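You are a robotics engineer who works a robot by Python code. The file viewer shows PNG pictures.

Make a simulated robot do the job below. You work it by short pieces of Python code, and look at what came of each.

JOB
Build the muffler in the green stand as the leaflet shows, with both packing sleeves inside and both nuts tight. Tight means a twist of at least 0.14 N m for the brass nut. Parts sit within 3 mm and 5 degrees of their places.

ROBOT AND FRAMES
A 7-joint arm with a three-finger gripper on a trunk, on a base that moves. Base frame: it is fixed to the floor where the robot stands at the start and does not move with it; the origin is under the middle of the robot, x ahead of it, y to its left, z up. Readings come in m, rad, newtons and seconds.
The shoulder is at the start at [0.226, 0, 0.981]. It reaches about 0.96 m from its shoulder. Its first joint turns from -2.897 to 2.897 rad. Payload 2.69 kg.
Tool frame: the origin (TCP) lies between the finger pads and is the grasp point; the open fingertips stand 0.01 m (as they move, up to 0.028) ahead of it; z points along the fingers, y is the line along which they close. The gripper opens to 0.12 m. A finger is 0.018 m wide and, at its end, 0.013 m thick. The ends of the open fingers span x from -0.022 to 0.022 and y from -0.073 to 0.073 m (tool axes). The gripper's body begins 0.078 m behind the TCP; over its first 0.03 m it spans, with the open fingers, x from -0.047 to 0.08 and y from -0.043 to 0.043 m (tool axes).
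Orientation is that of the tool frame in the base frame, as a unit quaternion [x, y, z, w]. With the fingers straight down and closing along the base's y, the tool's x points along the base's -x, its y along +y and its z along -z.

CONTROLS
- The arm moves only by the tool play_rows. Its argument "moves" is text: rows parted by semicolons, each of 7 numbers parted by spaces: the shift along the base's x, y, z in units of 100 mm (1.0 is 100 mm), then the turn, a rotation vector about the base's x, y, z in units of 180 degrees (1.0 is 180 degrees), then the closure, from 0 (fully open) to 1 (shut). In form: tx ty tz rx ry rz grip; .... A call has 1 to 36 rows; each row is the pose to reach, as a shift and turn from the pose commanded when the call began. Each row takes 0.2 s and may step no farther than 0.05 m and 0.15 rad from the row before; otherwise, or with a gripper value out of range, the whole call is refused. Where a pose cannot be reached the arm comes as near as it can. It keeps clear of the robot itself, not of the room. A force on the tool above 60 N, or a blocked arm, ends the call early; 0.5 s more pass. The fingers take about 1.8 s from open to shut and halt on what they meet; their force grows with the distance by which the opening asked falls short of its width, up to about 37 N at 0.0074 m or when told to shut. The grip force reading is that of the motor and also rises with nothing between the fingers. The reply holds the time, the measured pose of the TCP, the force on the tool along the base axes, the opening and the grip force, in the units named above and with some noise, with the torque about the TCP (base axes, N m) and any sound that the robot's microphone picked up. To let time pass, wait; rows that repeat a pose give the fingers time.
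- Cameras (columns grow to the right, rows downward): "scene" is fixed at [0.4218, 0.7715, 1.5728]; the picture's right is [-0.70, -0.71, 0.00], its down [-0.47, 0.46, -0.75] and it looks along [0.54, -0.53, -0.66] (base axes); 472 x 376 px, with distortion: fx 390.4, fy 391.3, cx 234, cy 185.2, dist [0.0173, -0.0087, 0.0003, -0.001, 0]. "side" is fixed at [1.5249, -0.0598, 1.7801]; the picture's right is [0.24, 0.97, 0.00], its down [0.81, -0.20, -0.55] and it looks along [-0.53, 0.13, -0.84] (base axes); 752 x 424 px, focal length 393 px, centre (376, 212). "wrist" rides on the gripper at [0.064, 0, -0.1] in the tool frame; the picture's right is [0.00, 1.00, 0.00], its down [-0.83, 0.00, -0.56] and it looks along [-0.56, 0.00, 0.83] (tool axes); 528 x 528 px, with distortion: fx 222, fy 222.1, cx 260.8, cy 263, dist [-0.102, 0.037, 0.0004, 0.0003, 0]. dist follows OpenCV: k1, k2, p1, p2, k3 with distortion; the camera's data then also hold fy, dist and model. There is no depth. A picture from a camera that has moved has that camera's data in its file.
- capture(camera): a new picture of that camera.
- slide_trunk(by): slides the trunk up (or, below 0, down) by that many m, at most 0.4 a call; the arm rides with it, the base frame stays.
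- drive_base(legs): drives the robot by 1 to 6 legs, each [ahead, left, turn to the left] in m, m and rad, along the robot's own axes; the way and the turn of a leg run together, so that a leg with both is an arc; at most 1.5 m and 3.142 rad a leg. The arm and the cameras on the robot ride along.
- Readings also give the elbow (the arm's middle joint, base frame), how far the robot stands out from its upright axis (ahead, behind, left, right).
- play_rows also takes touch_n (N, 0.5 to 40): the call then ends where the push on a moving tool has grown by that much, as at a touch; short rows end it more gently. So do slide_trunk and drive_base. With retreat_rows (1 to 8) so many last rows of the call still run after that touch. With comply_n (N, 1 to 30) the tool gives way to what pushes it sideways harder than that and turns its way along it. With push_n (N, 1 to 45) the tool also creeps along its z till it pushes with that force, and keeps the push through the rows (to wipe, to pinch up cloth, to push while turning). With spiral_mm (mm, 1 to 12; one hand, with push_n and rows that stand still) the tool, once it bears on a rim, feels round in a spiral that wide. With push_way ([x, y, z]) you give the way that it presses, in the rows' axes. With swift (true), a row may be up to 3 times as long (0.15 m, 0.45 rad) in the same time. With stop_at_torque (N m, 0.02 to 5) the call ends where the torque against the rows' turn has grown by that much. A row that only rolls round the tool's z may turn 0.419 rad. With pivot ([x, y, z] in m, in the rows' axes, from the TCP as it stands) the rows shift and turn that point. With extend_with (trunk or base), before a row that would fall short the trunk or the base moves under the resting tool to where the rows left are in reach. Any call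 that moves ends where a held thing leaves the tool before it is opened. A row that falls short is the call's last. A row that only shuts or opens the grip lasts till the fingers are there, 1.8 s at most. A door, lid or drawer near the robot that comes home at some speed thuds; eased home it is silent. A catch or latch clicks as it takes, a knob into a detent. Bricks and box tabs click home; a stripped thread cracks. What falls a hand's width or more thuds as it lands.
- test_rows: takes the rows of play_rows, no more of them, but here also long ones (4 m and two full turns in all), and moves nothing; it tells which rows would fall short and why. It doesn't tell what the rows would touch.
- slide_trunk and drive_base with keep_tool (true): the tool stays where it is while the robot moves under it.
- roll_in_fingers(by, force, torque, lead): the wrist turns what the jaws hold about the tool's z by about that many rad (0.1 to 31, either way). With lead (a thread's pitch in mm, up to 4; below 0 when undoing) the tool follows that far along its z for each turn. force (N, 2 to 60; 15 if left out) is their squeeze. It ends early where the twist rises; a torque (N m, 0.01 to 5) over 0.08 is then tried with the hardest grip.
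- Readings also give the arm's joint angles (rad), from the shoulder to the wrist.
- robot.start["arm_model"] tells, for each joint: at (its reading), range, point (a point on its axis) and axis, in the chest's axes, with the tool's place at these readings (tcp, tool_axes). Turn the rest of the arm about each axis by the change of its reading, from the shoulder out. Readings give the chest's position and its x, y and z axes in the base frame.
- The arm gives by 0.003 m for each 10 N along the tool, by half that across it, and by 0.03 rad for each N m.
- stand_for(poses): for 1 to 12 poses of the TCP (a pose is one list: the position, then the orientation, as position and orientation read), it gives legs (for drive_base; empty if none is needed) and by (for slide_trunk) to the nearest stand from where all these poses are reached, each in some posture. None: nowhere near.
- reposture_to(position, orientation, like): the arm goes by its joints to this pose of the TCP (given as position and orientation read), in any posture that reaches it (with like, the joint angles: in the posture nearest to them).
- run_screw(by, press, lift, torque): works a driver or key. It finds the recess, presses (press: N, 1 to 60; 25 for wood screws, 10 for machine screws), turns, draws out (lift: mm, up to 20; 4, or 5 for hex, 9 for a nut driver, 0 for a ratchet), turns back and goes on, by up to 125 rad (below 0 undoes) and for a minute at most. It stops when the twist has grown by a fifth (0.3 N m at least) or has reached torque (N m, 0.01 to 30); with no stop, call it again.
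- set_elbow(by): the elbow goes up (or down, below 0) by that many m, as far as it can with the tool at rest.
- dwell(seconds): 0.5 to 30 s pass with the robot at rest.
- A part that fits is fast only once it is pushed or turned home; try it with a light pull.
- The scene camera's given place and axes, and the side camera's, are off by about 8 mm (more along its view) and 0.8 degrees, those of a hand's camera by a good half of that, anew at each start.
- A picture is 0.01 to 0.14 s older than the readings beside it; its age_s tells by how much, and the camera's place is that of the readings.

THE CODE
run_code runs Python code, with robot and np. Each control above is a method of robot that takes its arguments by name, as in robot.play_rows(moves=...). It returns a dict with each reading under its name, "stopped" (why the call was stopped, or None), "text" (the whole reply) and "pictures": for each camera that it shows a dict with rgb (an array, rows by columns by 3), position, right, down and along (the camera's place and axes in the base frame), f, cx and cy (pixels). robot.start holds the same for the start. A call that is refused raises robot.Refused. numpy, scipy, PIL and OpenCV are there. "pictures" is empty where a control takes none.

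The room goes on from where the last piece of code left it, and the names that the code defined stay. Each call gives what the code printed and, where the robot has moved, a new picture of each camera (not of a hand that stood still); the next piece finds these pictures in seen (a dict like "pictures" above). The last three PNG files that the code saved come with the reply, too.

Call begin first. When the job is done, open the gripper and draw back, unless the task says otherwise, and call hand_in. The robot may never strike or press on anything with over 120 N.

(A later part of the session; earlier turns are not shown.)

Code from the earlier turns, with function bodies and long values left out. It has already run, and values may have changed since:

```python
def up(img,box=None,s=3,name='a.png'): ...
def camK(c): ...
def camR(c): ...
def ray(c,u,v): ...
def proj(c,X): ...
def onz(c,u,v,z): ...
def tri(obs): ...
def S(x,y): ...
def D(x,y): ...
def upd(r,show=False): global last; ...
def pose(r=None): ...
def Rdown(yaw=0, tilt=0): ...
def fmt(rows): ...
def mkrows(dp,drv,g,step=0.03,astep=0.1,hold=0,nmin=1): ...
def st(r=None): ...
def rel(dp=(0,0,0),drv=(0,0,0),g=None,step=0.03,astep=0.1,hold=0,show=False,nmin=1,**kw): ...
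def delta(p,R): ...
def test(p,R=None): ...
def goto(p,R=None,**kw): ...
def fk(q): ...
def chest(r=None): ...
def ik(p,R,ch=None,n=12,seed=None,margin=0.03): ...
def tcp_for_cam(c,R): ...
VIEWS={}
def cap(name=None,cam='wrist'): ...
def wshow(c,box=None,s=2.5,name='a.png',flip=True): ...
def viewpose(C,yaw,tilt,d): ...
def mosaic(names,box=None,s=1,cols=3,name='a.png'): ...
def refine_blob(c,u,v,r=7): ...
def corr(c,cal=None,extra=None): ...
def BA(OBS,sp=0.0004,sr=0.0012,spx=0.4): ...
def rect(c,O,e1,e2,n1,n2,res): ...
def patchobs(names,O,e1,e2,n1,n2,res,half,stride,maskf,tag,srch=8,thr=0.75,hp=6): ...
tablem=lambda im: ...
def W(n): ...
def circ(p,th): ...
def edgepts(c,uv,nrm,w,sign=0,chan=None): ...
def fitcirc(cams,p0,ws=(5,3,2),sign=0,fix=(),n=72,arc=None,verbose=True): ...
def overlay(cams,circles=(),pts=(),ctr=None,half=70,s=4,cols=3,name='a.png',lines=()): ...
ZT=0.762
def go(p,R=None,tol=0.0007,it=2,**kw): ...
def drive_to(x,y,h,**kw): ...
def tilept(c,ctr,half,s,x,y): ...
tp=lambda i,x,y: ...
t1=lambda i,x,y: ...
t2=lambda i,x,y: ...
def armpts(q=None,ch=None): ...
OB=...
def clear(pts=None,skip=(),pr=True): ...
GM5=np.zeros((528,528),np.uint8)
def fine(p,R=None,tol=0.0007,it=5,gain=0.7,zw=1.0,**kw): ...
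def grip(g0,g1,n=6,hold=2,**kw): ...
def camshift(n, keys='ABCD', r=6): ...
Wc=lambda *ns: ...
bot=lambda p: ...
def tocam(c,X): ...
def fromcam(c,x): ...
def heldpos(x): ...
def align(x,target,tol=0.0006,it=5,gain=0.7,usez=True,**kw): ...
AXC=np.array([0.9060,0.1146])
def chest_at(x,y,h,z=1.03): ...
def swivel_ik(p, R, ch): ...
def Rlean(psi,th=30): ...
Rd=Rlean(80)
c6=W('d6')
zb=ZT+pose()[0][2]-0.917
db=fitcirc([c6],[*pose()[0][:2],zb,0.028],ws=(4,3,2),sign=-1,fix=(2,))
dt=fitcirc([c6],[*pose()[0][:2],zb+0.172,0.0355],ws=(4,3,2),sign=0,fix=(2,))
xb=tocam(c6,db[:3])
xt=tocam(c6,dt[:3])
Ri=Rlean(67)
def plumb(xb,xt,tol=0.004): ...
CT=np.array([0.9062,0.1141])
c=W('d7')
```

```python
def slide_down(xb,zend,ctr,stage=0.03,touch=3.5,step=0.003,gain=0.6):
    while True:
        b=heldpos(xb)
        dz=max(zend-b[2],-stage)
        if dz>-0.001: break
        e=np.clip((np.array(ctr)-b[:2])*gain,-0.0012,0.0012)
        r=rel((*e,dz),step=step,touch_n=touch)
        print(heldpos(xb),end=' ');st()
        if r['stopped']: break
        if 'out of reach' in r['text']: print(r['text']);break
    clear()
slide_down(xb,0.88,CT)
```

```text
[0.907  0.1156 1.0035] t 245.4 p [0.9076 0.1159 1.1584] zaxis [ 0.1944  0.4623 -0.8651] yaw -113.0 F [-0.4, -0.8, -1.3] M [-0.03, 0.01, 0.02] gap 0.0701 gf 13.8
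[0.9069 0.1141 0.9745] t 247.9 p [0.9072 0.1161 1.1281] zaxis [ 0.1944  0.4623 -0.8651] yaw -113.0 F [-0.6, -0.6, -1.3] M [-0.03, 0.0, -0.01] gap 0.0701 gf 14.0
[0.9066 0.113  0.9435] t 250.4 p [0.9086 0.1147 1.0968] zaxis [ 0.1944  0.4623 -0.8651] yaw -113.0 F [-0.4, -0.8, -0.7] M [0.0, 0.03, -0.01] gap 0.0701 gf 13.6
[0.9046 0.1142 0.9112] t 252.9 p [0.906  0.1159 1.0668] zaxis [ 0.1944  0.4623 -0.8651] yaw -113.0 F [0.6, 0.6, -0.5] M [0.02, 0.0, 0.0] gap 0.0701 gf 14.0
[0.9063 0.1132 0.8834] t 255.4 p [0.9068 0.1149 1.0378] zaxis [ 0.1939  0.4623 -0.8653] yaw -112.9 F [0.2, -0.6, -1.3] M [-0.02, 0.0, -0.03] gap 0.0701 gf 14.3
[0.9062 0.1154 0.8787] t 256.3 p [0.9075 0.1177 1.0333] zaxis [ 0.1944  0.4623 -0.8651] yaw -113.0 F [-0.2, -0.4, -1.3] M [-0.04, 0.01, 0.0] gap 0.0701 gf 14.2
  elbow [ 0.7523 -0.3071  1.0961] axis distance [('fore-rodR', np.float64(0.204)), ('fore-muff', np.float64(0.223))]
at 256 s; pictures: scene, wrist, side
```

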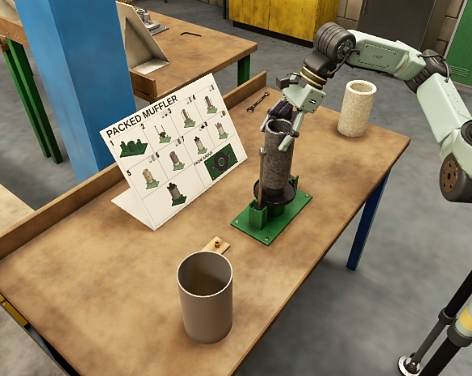

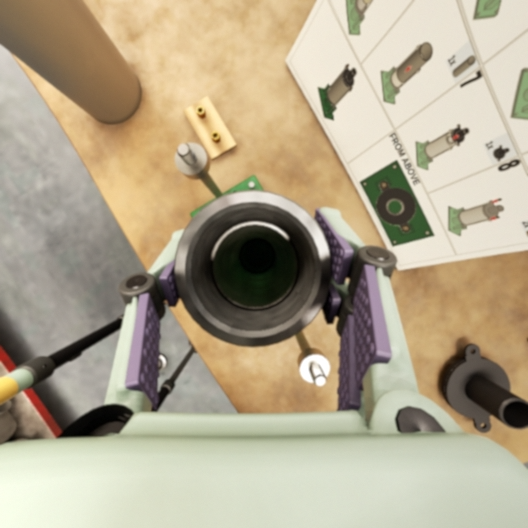

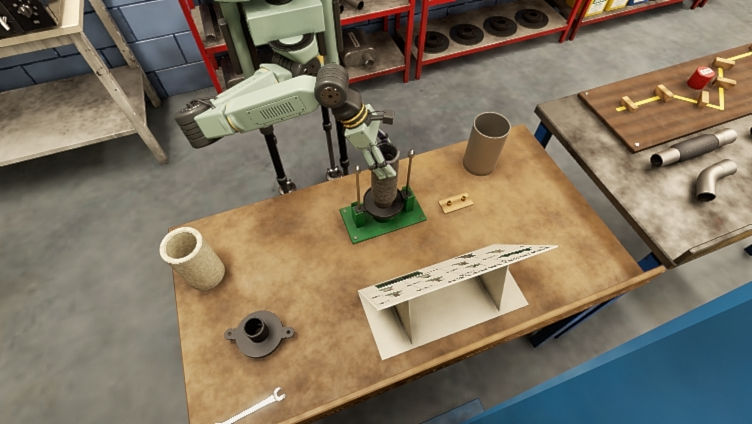

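```python
slide_down(xb,0.834,CT,stage=0.025,step=0.002,touch=3)
c=cap('d8')
up(robot.capture(camera='scene')['pictures']['scene']['rgb'],(225,70,345,240),7,'b.png')
```

```text
[0.9044 0.1125 0.8549] t 259.4 p [0.9061 0.115  1.0079] zaxis [ 0.1944  0.4623 -0.8651] yaw -113.0 F [0.3, -0.2, -2.0] M [-0.04, -0.02, -0.02] gap 0.0701 gf 13.8
STOPPED: stopped in row 9: the force on the tool changed by as much as was asked; the commanded pose now lies on the row's line, as far along as the tool got
[0.9069 0.1142 0.8419] t 261.7 p [0.9075 0.1166 0.9959] zaxis [ 0.1935  0.4599 -0.8666] yaw -112.9 F [0.4, -1.2, 0.1] M [-0.05, 0.05, 0.01] gap 0.0701 gf 13.8
  elbow [ 0.7501 -0.3135  1.0768] axis distance [('fore-rodR', np.float64(0.172)), ('fore-muff', np.float64(0.189))]
at 262 s; pictures: scene, wrist, side, b.png
```

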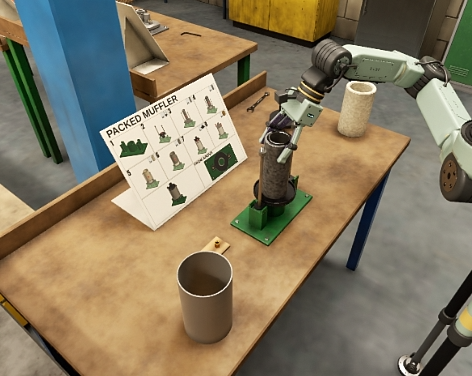

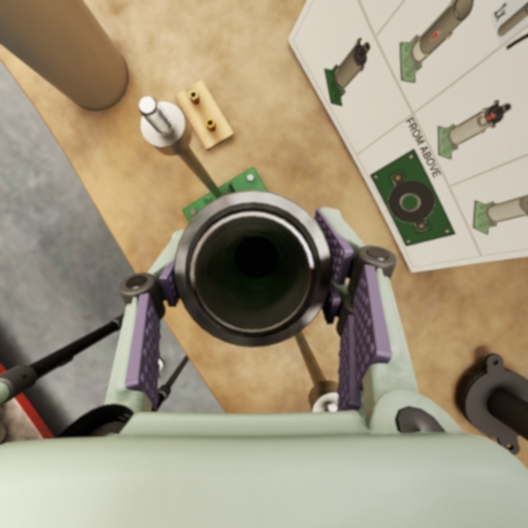

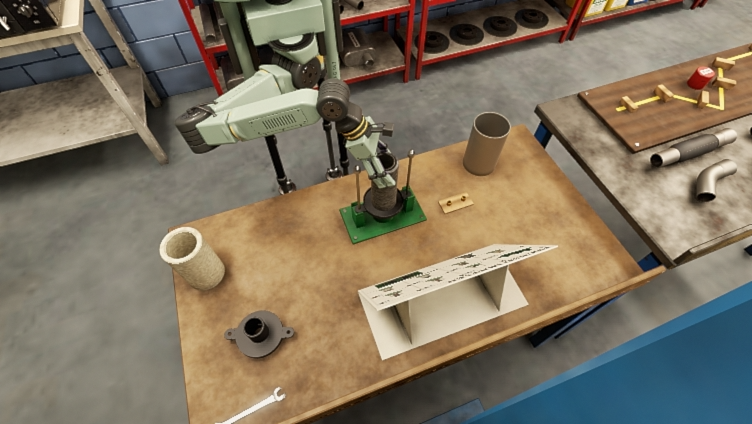

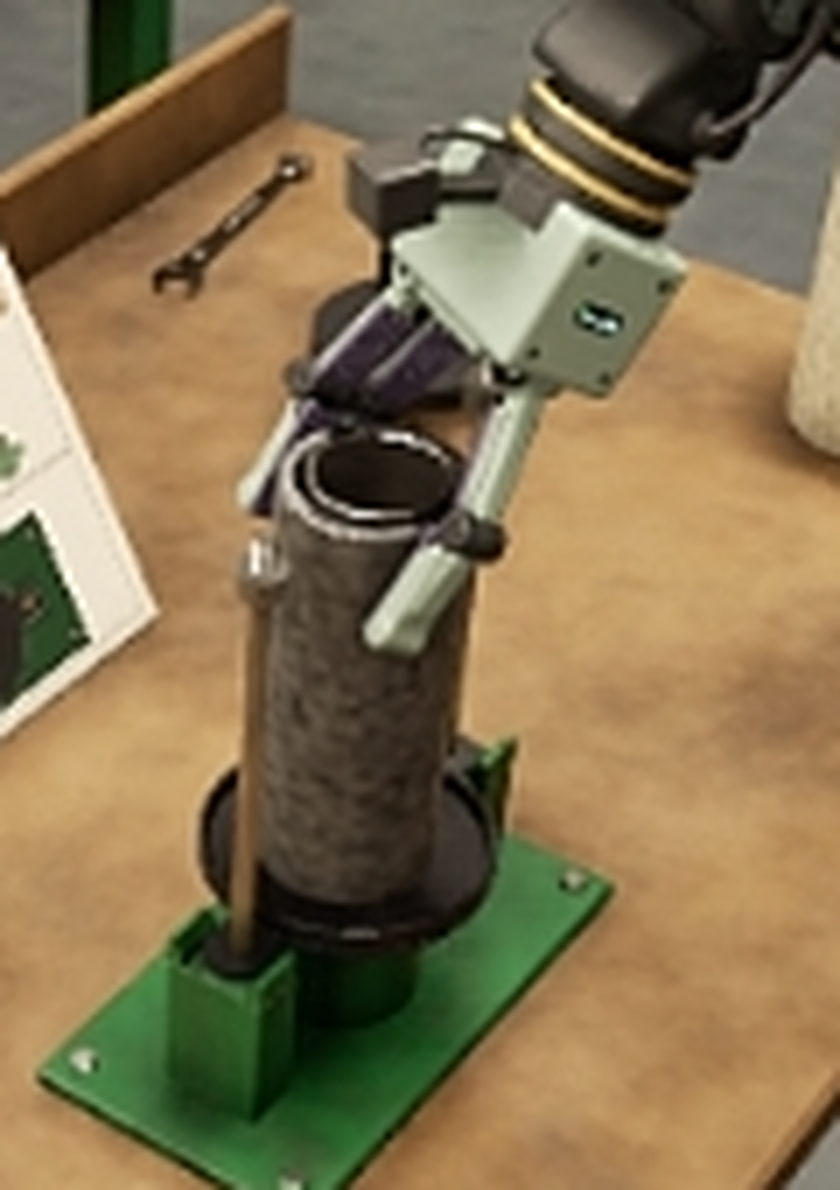

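```python
grip(0.445,0.30,n=3)
r=rel((0,0,0.08),step=0.008,touch_n=3);st()
rel((0,0,0.02),g=0,hold=2);cap('d9')
cD=W('d9');CT2=fitcirc([cD],[*CT,1.0183,0.0247],ws=(3,2),sign=1,fix=(2,));DT2=fitcirc([cD],[*CT,1.013,0.0355],ws=(3,2),sign=0,fix=(2,))
overlay([cD],[CT2,DT2],half=70,s=6)
goto([0.98,-0.12,1.10],Rlean(55));st();clear()
drive_to(0.28,-0.40,0.12);st();clear()
WH=np.array([0.978,-0.4135])
test([*WH,1.0],Rlean(45));test([*WH,0.916],Rlean(45))
```

```text
t 263.1 p [0.9075 0.1167 0.9959] zaxis [ 0.1935  0.4599 -0.8666] yaw -112.9 F [1.0, 0.4, -0.4] M [0.0, -0.01, -0.03] gap 0.084 gf 0.2
t 266.6 p [0.9084 0.1172 1.0772] zaxis [ 0.1939  0.4623 -0.8653] yaw -112.9 F [0.7, -0.4, 0.2] M [0.03, 0.03, 0.0] gap 0.084 gf 0.2
circle [0.907  0.1135 1.0183 0.0247] n 68 med px 0.01
circle [0.9071 0.1147 1.013  0.0359] n 69 med px 0.25
t 269.7 p [ 0.9802 -0.1197  1.0987] zaxis [ 0.2902  0.4124 -0.8635] yaw -124.9 F [0.3, -0.1, -0.2] M [0.0, 0.01, 0.01] gap 0.1201 gf 0.1
  elbow [ 0.6659 -0.3717  1.0855] axis distance [('fore-white', np.float64(0.295)), ('upper-white', np.float64(0.304))]
base [0.2784, -0.3882, 0.106] [0.761, 0.306, 0.306, 0.402]
t 272.8 p [ 0.9763 -0.434   1.0991] zaxis [ 0.2943  0.4035 -0.8664] yaw -125.5 F [-0.6, -0.2, 0.1] M [-0.04, 0.04, 0.02] gap 0.1201 gf 0.1
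  elbow [ 0.6614 -0.6837  1.0868] axis distance [('fore-white', np.float64(0.342)), ('upper-white', np.float64(0.378))]
every row is in reach
every row is in reach
at 273 s; pictures: scene, wrist, side, a.png
```

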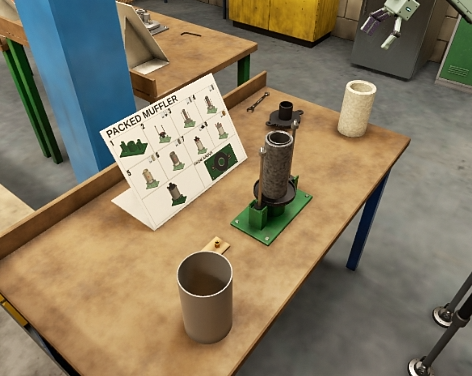

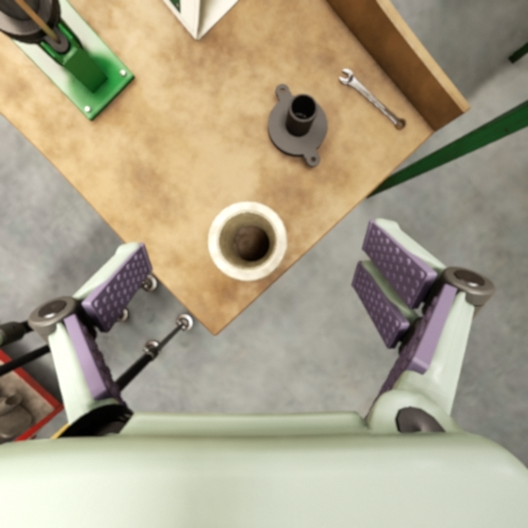

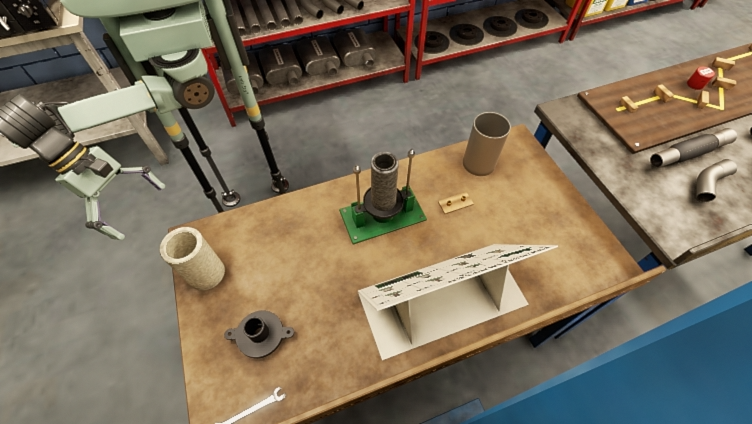

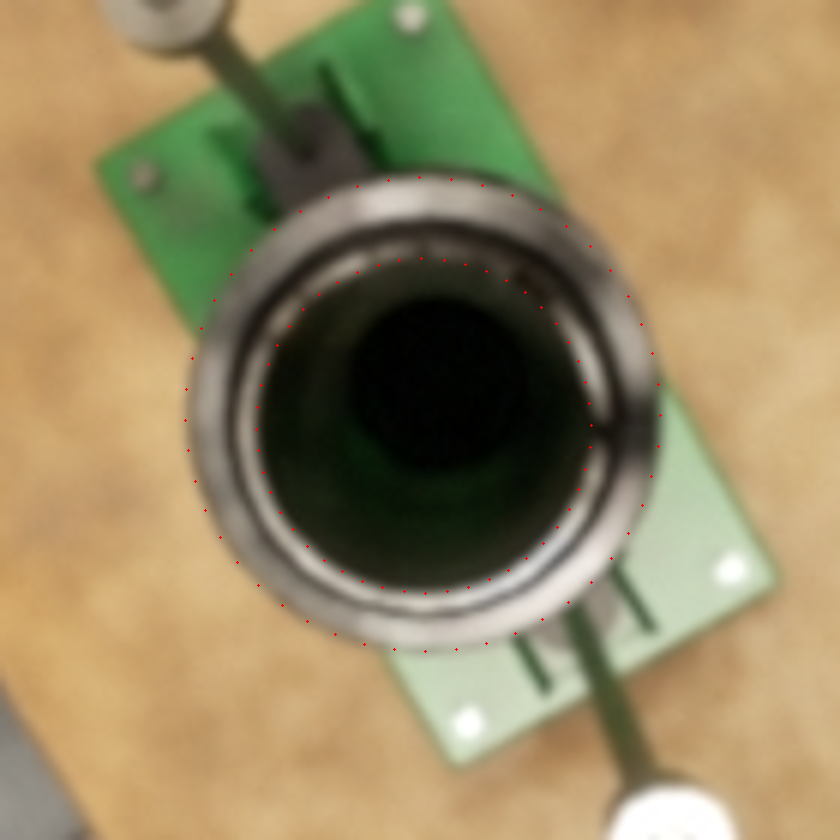

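```python
cap('w0');Rw=Rlean(55)
goto([*WH,1.0],Rw,step=0.02,hold=2);st();cap('w1')
w1=fitcirc(Wc('w0','w1'),[*WH,0.934,0.0505],ws=(4,3,2),sign=-1,fix=(2,))
WH=w1[:2].copy()
goto([*WH,0.962],Rw,step=0.01,hold=2);fine([*WH,0.962],Rw,it=2,gain=0.6,zw=0)
r=rel((0,0,0.916-pose()[0][2]),step=0.004,touch_n=2);st();clear()
fine([*WH,0.916],Rw,it=2,gain=0.6,tol=0.0012,touch_n=2)
c=cap('w2');c['gm']=GM5
w2=fitcirc([W('w2')],[*WH,0.934,0.0365],ws=(4,3,2),sign=1,fix=(2,))
```

```text
t 274.5 p [ 0.9775 -0.4143  0.9997] zaxis [ 0.2891  0.4102 -0.865 ] yaw -124.8 F [0.4, -0.1, -0.1] M [0.01, 0.03, 0.06] gap 0.1201 gf 0.1
circle [ 0.9773 -0.4151  0.934   0.0499] n 144 med px 0.27
t 277.2 p [ 0.9776 -0.4152  0.9631] zaxis [ 0.286   0.4015 -0.87  ] yaw -125.0 F [-0.3, 0.5, 0.2] M [0.01, 0.0, 0.03] gap 0.1201 gf 0.1
t 280.1 p [ 0.9763 -0.4157  0.9148] zaxis [ 0.2867  0.4038 -0.8688] yaw -125.0 F [0.8, -0.6, 0.5] M [0.0, 0.01, -0.03] gap 0.1201 gf 0.0
  elbow [ 0.6343 -0.6967  0.9771] axis distance [('fore-white', np.float64(0.196)), ('upper-white', np.float64(0.378))]
t 281.7 p [ 0.9783 -0.4162  0.9161] zaxis [ 0.29    0.4096 -0.865 ] yaw -125.1 F [-0.1, -0.3, 0.2] M [-0.01, -0.01, -0.01] gap 0.1201 gf 0.1
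circle [ 0.9786 -0.4152  0.934   0.0366] n 72 med px 0.21
at 282 s; pictures: scene, wrist, side
```

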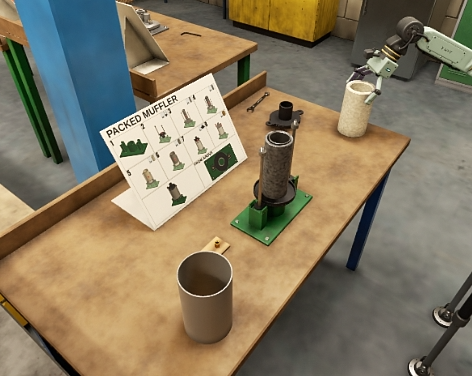

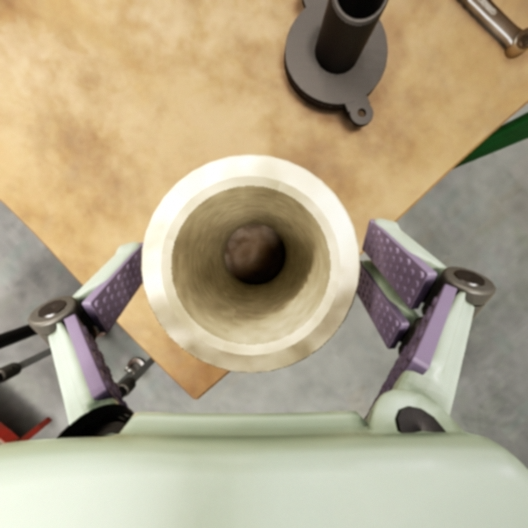

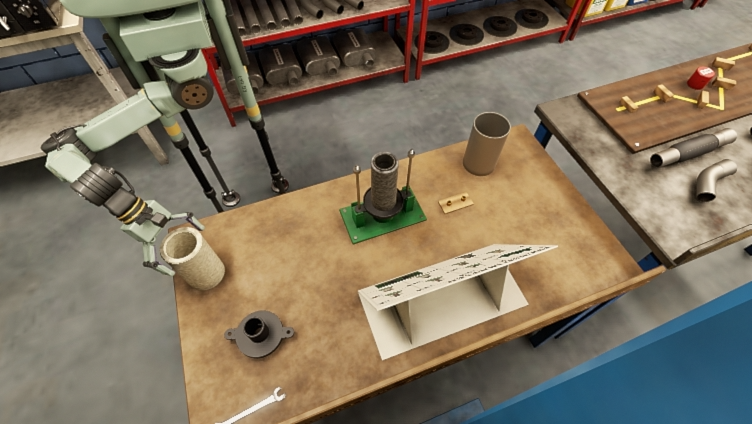

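```python
grip(0,0.11,n=2,hold=1);grip(0.11,0.19,n=1,hold=3)
zg=pose()[0][2]
rel((0,0,0.03),step=0.008,hold=3);st()
c=cap('w3');c['gm']=GM5
c6=W('w3');zb=ZT+pose()[0][2]-zg
db=fitcirc([c6],[*pose()[0][:2],zb,0.037],ws=(4,3,2),sign=0,fix=(2,))
dt=fitcirc([c6],[*pose()[0][:2],zb+0.170,0.0366],ws=(4,3,2),sign=1,fix=(2,))
overlay([c6],[db,dt],half=120,s=4)
```

```text
t 282.9 p [ 0.9783 -0.4162  0.9162] zaxis [ 0.29    0.4096 -0.865 ] yaw -125.1 F [0.0, -0.1, -0.7] M [-0.01, 0.02, 0.0] gap 0.1071 gf 0.1
t 284.1 p [ 0.9782 -0.4161  0.9162] zaxis [ 0.2911  0.4104 -0.8642] yaw -125.0 F [-1.3, -0.6, 0.9] M [0.02, 0.02, -0.01] gap 0.0997 gf 7.5
t 285.6 p [ 0.9778 -0.4145  0.9451] zaxis [ 0.29    0.4096 -0.865 ] yaw -125.1 F [-0.1, 0.8, -1.4] M [-0.01, -0.02, 0.01] gap 0.0997 gf 8.0
circle [ 0.9767 -0.4145  0.7909  0.0373] n 68 med px 0.23
circle [ 0.9773 -0.4151  0.9609  0.0371] n 72 med px 0.13
at 286 s; pictures: scene, wrist, side, a.png
```

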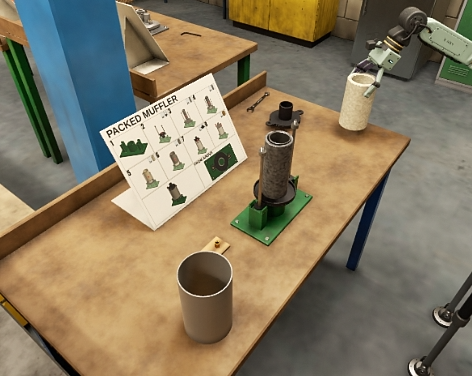

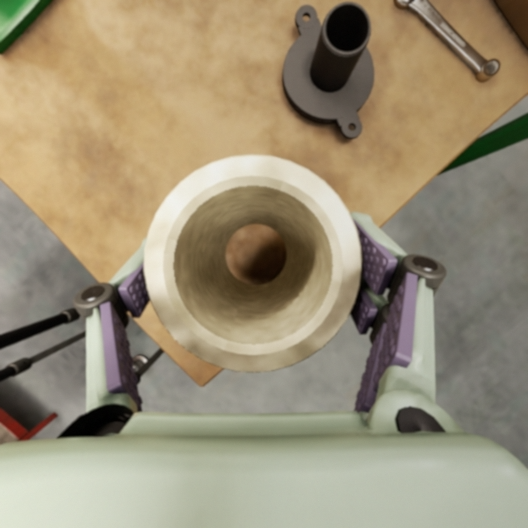

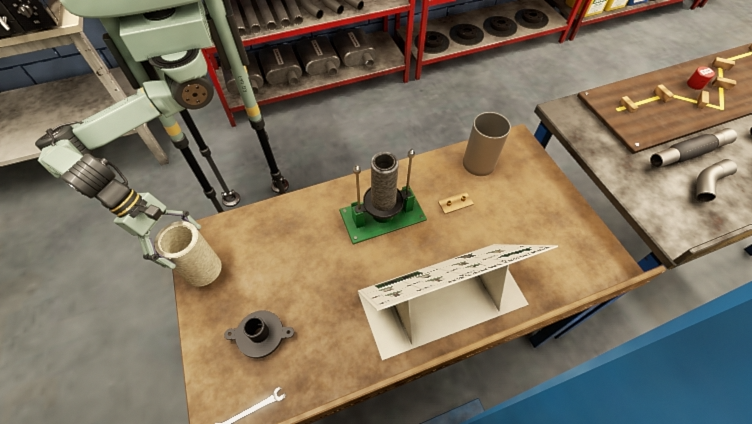

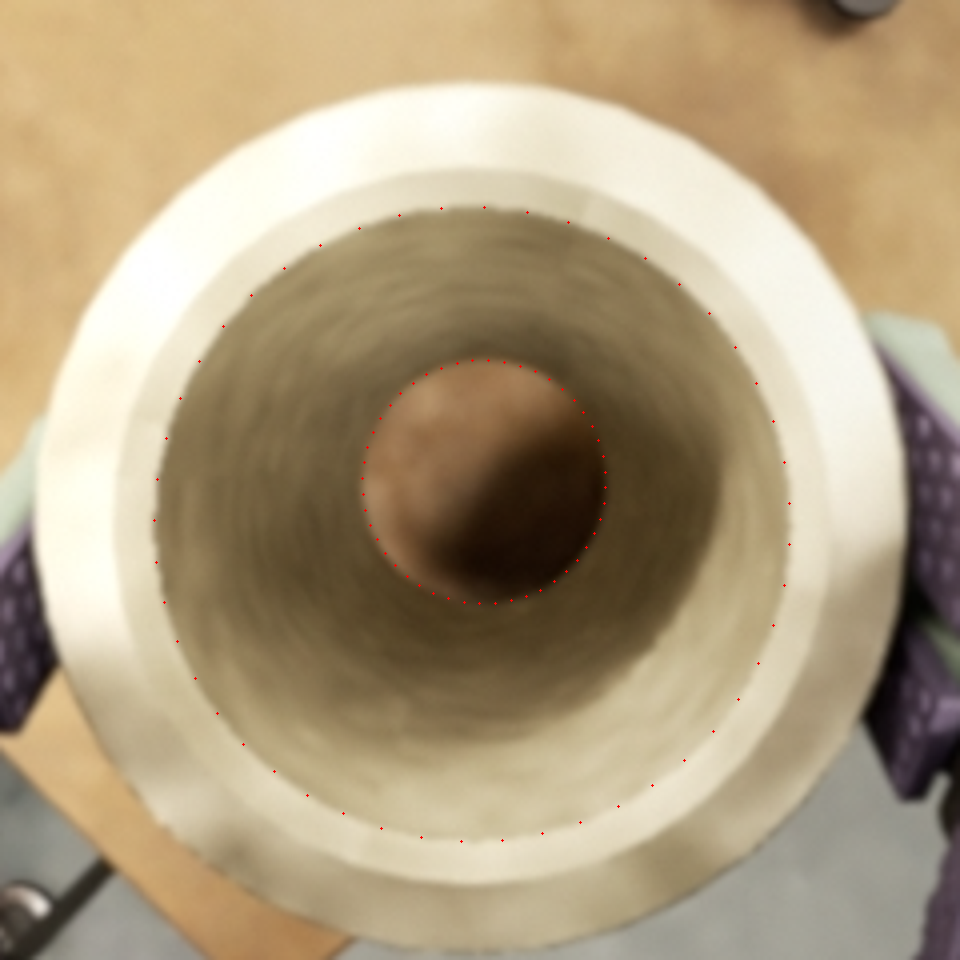

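```python
grip(0.19,0.224,n=1,hold=2)
goto([*WH,1.03],Rw,step=0.02);goto([1.0,-0.38,1.14],Rlean(67),step=0.02);st();del OB['white']
drive_to(0.28,-0.08,0.12);st();clear()
c=cap('w4');c['gm']=GM5
xb=tocam(c6,db[:3]);xt=tocam(c6,dt[:3]);c6=W('w4')
db=fitcirc([c6],[*fromcam(c6,xb),0.0373],ws=(3,2),sign=0,fix=(2,));dt=fitcirc([c6],[*fromcam(c6,xt),0.0371],ws=(3,2),sign=1,fix=(2,))
print(db[:3]-fromcam(c6,xb),dt[:3]-fromcam(c6,xt))
xb=tocam(c6,db[:3]);xt=tocam(c6,dt[:3])
goto([1.0,-0.02,1.205],Ri,step=0.02,hold=1);st();print(heldpos(xb))
assert heldpos(xb)[2]>1.044
goto([*AXC,1.205],Ri,step=0.015,hold=2);st();clear()
plumb(xb,xt)
CT=np.array([0.9066,0.1142])
align(xb,[*CT,1.030])
VIEWS['w5']=VIEWS['tmp'];c=W('w5');print(fromcam(c,xb),fromcam(c,xt))
overlay([c],[np.array([*fromcam(c,xb),0.0373]),np.array([*CT,1.0183,0.0247])],half=45,s=10)
```

```text
t 287.0 p [ 0.9779 -0.4144  0.9447] zaxis [ 0.29    0.4096 -0.865 ] yaw -125.1 F [0.5, 0.2, -1.6] M [0.01, -0.01, 0.0] gap 0.0997 gf 27.5
t 290.2 p [ 1.0017 -0.3805  1.1408] zaxis [ 0.1901  0.4643 -0.865 ] yaw -113.0 F [0.3, 0.0, 0.2] M [0.02, 0.03, 0.02] gap 0.0997 gf 27.9
base [0.2778, -0.0786, 0.126] [0.789, 0.306, 0.306, 0.367]
t 293.4 p [ 1.0003 -0.0551  1.1393] zaxis [ 0.1807  0.4673 -0.8654] yaw -112.0 F [0.9, 0.4, -1.7] M [-0.03, 0.02, -0.03] gap 0.0997 gf 28.2
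  elbow [ 0.7202 -0.3218  1.1208] axis distance [('fore-rodR', np.float64(0.343)), ('upper-muff', np.float64(0.364))]
circle [ 1.0004 -0.0538  0.9851  0.0378] n 70 med px 0.02
circle [ 1.0022 -0.0541  1.1551  0.0371] n 72 med px 0.02
[ 0.0001 -0.0003  0.    ] [-0.0001  0.0001  0.    ]
t 294.8 p [ 0.9996 -0.0181  1.2046] zaxis [ 0.197   0.4628 -0.8643] yaw -113.3 F [0.1, 0.6, -0.7] M [0.02, 0.01, -0.04] gap 0.0997 gf 27.9
[ 0.9983 -0.0196  1.0504]
t 297.6 p [0.9089 0.1133 1.2047] zaxis [ 0.1972  0.459  -0.8663] yaw -113.1 F [0.2, -0.2, -1.3] M [0.02, 0.01, -0.02] gap 0.0997 gf 28.0
  elbow [ 0.739  -0.2626  1.1986] axis distance [('fore-rodR', np.float64(0.332)), ('upper-muff', np.float64(0.349))]
axis [0.0081 0.002  1.    ]
align err [-0.0005  0.0001  0.0005] its 3
t 300.8 p [0.9052 0.114  1.185 ] zaxis [ 0.2039  0.4579 -0.8653] yaw -112.6 F [0.9, 0.3, -1.2] M [0.02, -0.02, -0.02] gap 0.0997 gf 27.9
[0.9071 0.1141 1.0295] [0.9063 0.1145 1.1995]
at 301 s; pictures: scene, wrist, side, a.png
```

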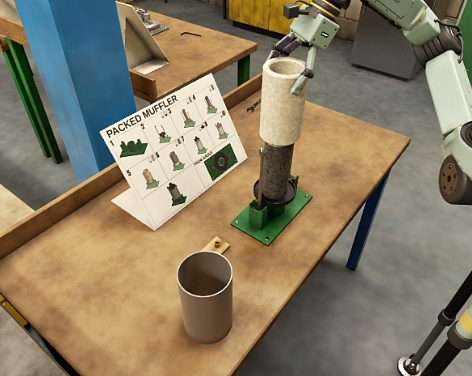

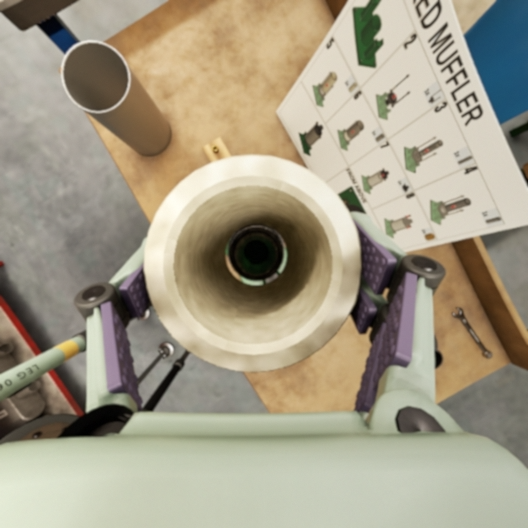

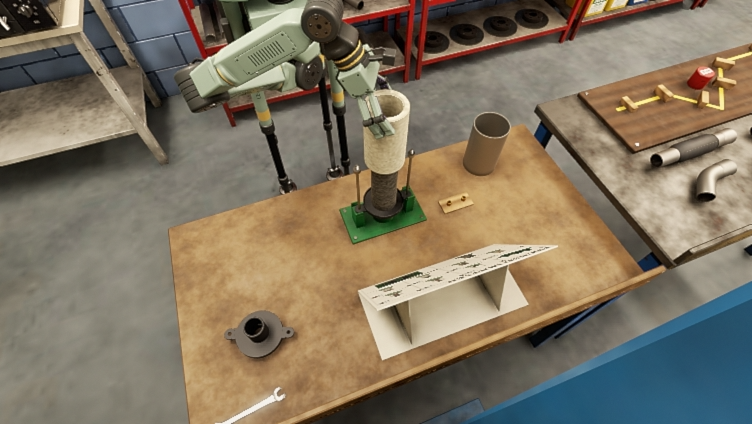

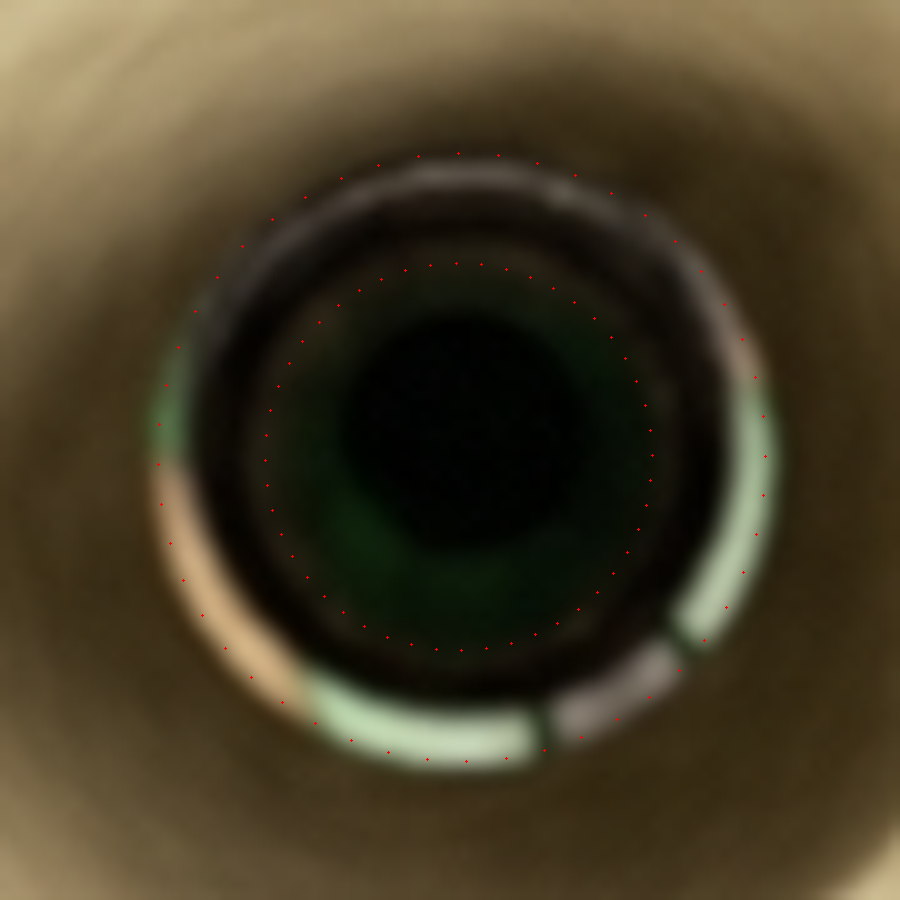

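```python
slide_down(xb,0.88,CT+[0,0.0005])
```

```text
[0.9057 0.115  0.9982] t 303.4 p [0.9046 0.1155 1.1531] zaxis [ 0.204   0.4575 -0.8655] yaw -112.7 F [0.1, 0.2, -2.0] M [0.02, 0.0, 0.01] gap 0.0997 gf 27.7
[0.9073 0.1152 0.9679] t 306.1 p [0.9056 0.116  1.1225] zaxis [ 0.204   0.4575 -0.8655] yaw -112.7 F [-0.2, -0.1, -1.3] M [-0.03, 0.0, -0.02] gap 0.0997 gf 28.1
[0.9067 0.1134 0.9393] t 308.6 p [0.9051 0.1136 1.0937] zaxis [ 0.207   0.4597 -0.8636] yaw -112.6 F [1.3, -0.2, -2.0] M [-0.02, 0.01, 0.02] gap 0.0997 gf 28.3
[0.9048 0.1151 0.9079] t 311.3 p [0.905  0.1159 1.0634] zaxis [ 0.207   0.4597 -0.8636] yaw -112.6 F [0.0, 0.1, -0.8] M [0.01, -0.01, 0.01] gap 0.0997 gf 28.0
[0.9069 0.1134 0.881 ] t 313.7 p [0.9056 0.1139 1.0361] zaxis [ 0.2055  0.4588 -0.8645] yaw -112.6 F [-0.3, 0.3, -1.5] M [0.0, -0.02, -0.03] gap 0.0997 gf 28.0
[0.9081 0.1134 0.879 ] t 314.2 p [0.9076 0.1156 1.0335] zaxis [ 0.2056  0.4583 -0.8647] yaw -112.7 F [-0.5, -0.8, -1.6] M [-0.01, -0.01, -0.03] gap 0.0997 gf 28.1
  elbow [ 0.7376 -0.3096  1.1128] axis distance [('fore-rodR', np.float64(0.208)), ('fore-muff', np.float64(0.225))]
at 314 s; pictures: scene, wrist, side
```

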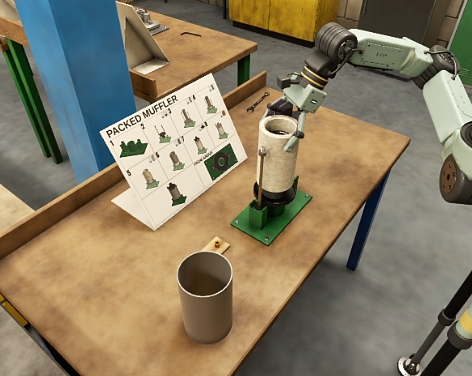

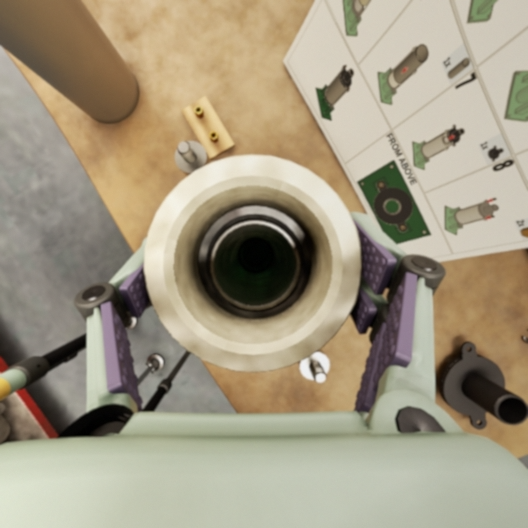

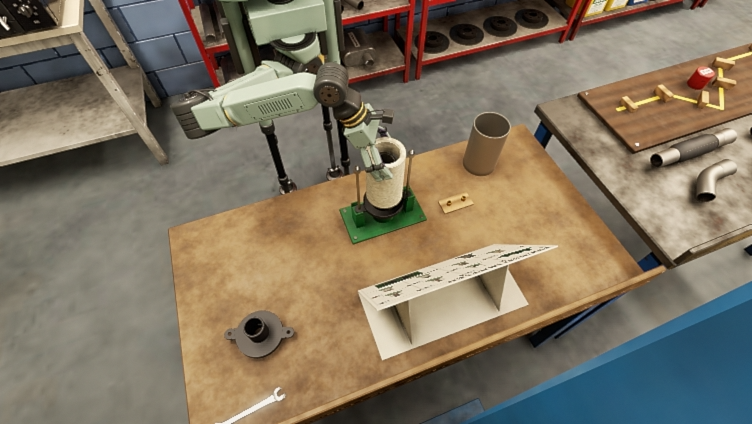

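```python
slide_down(xb,0.834,CT,stage=0.025,step=0.002,touch=3)
c=cap('w6')
up(robot.capture(camera='scene')['pictures']['scene']['rgb'],(225,70,345,240),7,'b.png')
```

```text
[0.9049 0.1146 0.8534] t 317.2 p [0.905  0.1155 1.0076] zaxis [ 0.204   0.4575 -0.8655] yaw -112.7 F [0.1, -0.2, -1.0] M [0.0, -0.03, 0.0] gap 0.0997 gf 28.1
STOPPED: stopped in row 9: the force on the tool changed by as much as was asked; the commanded pose now lies on the row's line, as far along as the tool got
[0.9061 0.1151 0.8419] t 319.5 p [0.9064 0.1173 0.9964] zaxis [ 0.204   0.4575 -0.8655] yaw -112.7 F [-0.3, 0.2, 1.8] M [-0.03, 0.06, 0.02] gap 0.0997 gf 27.7
  elbow [ 0.7355 -0.3165  1.0943] axis distance [('fore-rodR', np.float64(0.175)), ('fore-muff', np.float64(0.191))]
at 320 s; pictures: scene, wrist, side, b.png
```

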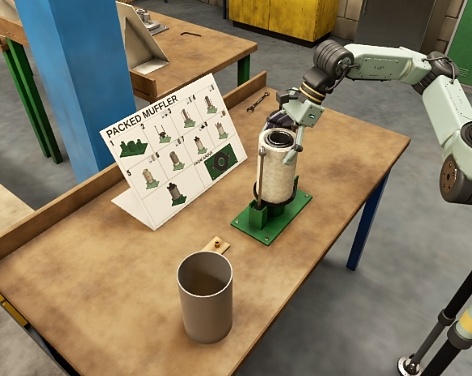

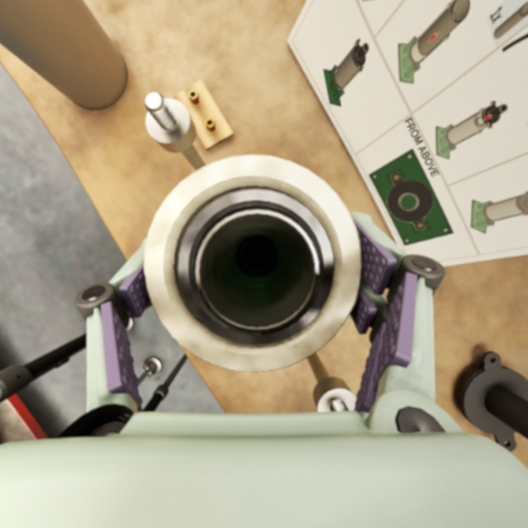

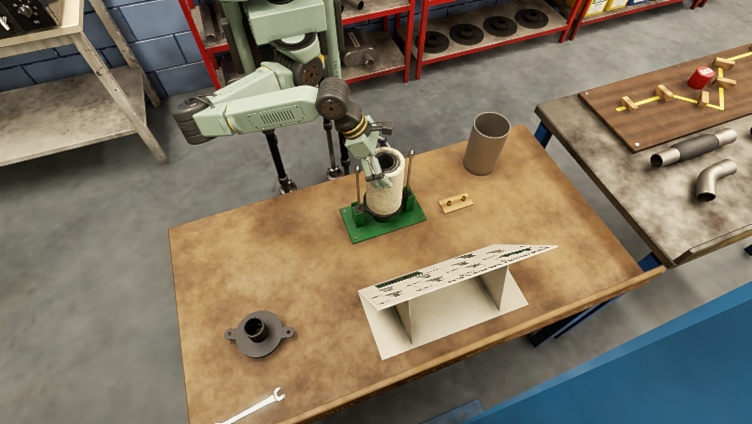

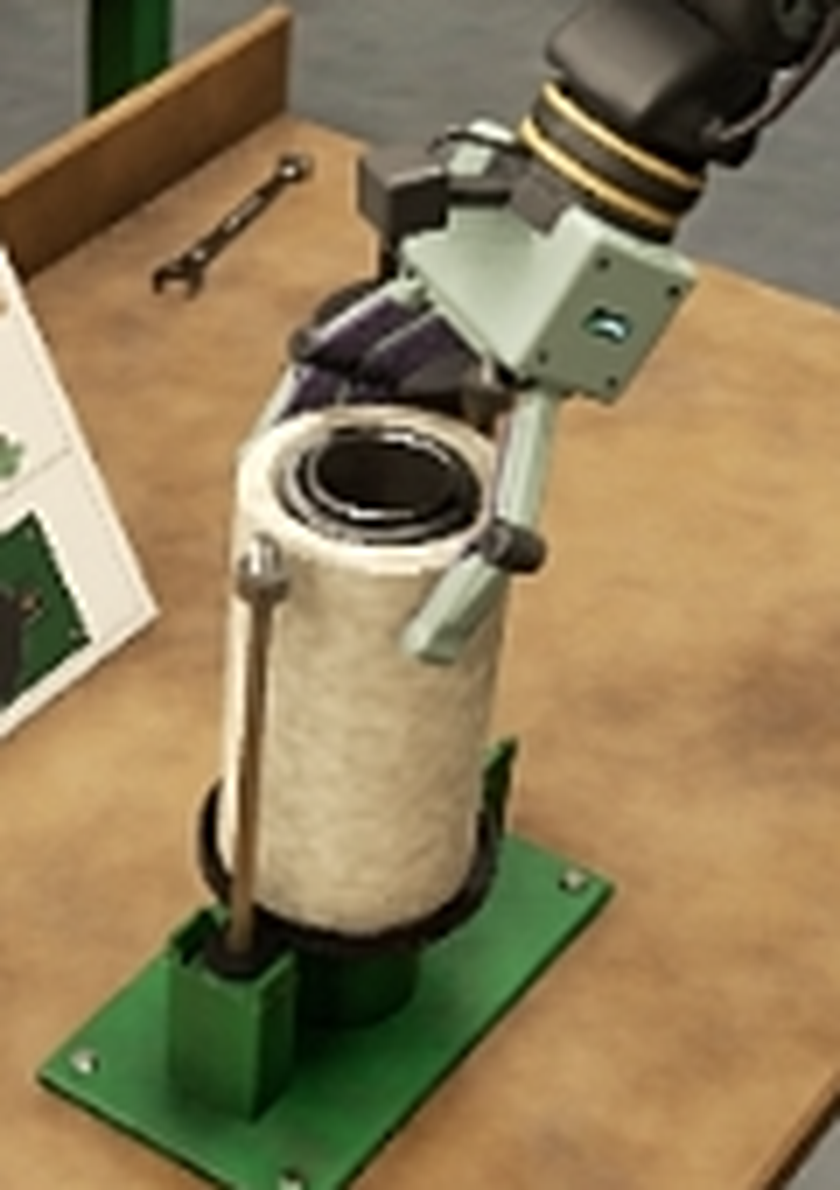

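```python
grip(0.19,0.04,n=3)
r=rel((0,0,0.08),step=0.008,touch_n=3);st()
rel((0,0,0.03),g=0,hold=2);cap('w7')
cD=W('w7');CT2=fitcirc([cD],[*CT,1.0183,0.0247],ws=(3,2),sign=1,fix=(2,));WT2=fitcirc([cD],[*CT,1.012,0.050],ws=(3,2),sign=-1,fix=(2,))
overlay([cD],[CT2,WT2],half=70,s=6)
drive_to(0.19,0.18,0.12);st();clear()
cap('e0')
goto([0.784,0.476,1.03],Ri,step=0.02,hold=2);st();clear();cap('e1')
test([0.784,0.476,0.92],Ri)
```

```text
t 321.3 p [0.9063 0.1173 0.9964] zaxis [ 0.2029  0.459  -0.865 ] yaw -112.7 F [-1.2, 0.4, -0.1] M [0.01, -0.02, 0.0] gap 0.1149 gf 0.1
t 324.9 p [0.9055 0.1181 1.0772] zaxis [ 0.2023  0.4594 -0.8649] yaw -112.6 F [0.1, 0.0, -1.2] M [0.0, 0.02, 0.04] gap 0.1149 gf 0.1
circle [0.9064 0.1137 1.0183 0.0245] n 67 med px 0.01
circle [0.9063 0.1159 1.012  0.0507] n 68 med px 0.14
base [0.1932, 0.1772, 0.123] [0.72, 0.306, 0.306, 0.342]
t 328.2 p [0.8164 0.368  1.1051] zaxis [ 0.2058  0.4556 -0.8661] yaw -112.9 F [0.0, 0.8, 0.7] M [-0.05, -0.01, 0.01] gap 0.1201 gf 0.1
  elbow [ 0.649  -0.0415  1.1501] axis distance [('fore-muff', np.float64(0.249)), ('fore-rodL', np.float64(0.272))]
t 330.2 p [0.7866 0.4734 1.031 ] zaxis [ 0.1998  0.4595 -0.8654] yaw -113.4 F [0.8, -0.3, -0.4] M [-0.01, 0.0, -0.02] gap 0.1201 gf 0.1
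  elbow [0.6925 0.0151 1.1601] axis distance [('fore-muff', np.float64(0.216)), ('upper-muff', np.float64(0.228))]
every row is in reach
at 330 s; pictures: scene, wrist, side, a.png
```

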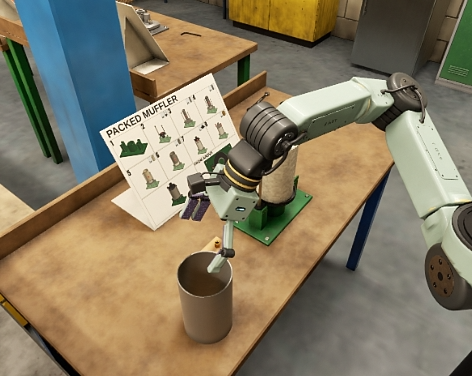

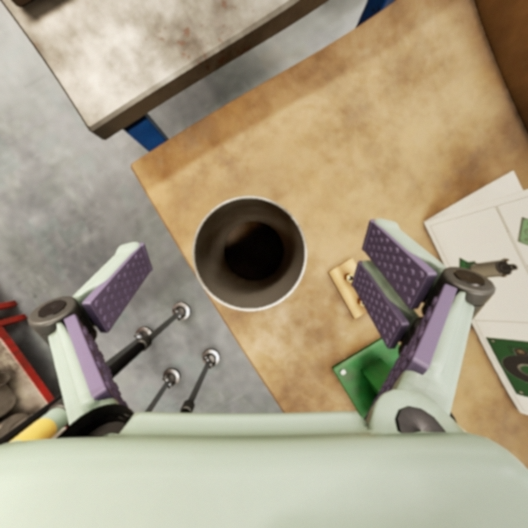

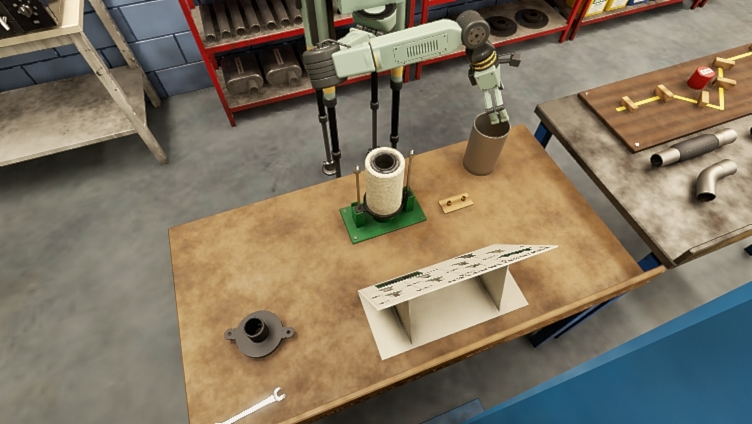

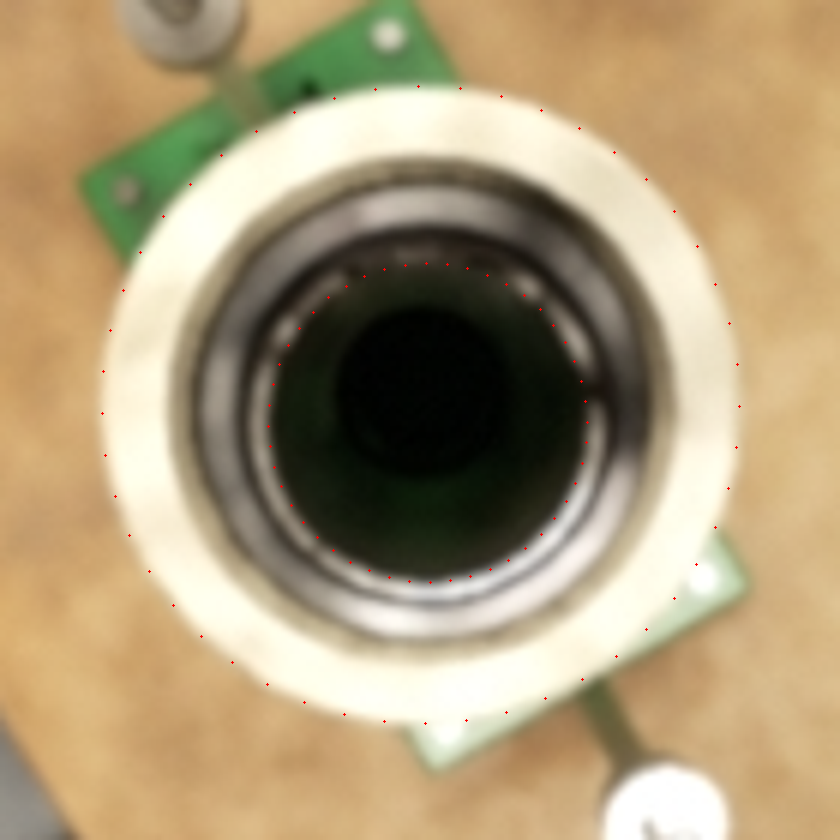

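```python
X=onz(W('e1'),250,253,0.94);print(X)
so=fitcirc(Wc('e0','e1'),[*X[:2],0.940,0.0548],ws=(4,3,2),sign=-1,fix=(2,));si=fitcirc(Wc('e0','e1'),so-[0,0,0,0.003],ws=(2,2),sign=1,fix=(2,))
SH=(so[:2]+si[:2])/2;OB['shell']=(*SH,0.055,0.94)
goto([*SH,0.975],Ri,step=0.01,hold=2);fine([*SH,0.968],Ri,it=3,gain=0.6,zw=0);clear()
c=cap('e2');c['gm']=GM5
so=fitcirc(Wc('e2'),[*SH,0.940,0.0545],ws=(4,3,2),sign=-1,fix=(2,));si=fitcirc(Wc('e2'),so-[0,0,0,0.003],ws=(2,2),sign=1,fix=(2,))
SH=(so[:2]+si[:2])/2
overlay(Wc('e1','e2'),[so,si],half=130,s=2.8)
```

```text
[0.7826 0.4791 0.94  ]
circle [0.7811 0.479  0.94   0.0548] n 130 med px 0.48
circle [0.7813 0.479  0.94   0.0517] n 144 med px 0.25
t 333.9 p [0.7798 0.4778 0.9685] zaxis [ 0.1965  0.4617 -0.865 ] yaw -112.9 F [0.1, 0.1, -0.1] M [0.0, 0.02, 0.0] gap 0.1201 gf 0.0
  elbow [0.6983 0.0107 1.1391] axis distance [('fore-muff', np.float64(0.191)), ('fore-rodL', np.float64(0.209))]
circle [0.7812 0.4789 0.94   0.0547] n 61 med px 0.02
circle [0.7813 0.4792 0.94   0.0521] n 72 med px 0.14
at 334 s; pictures: scene, wrist, side, a.png
```

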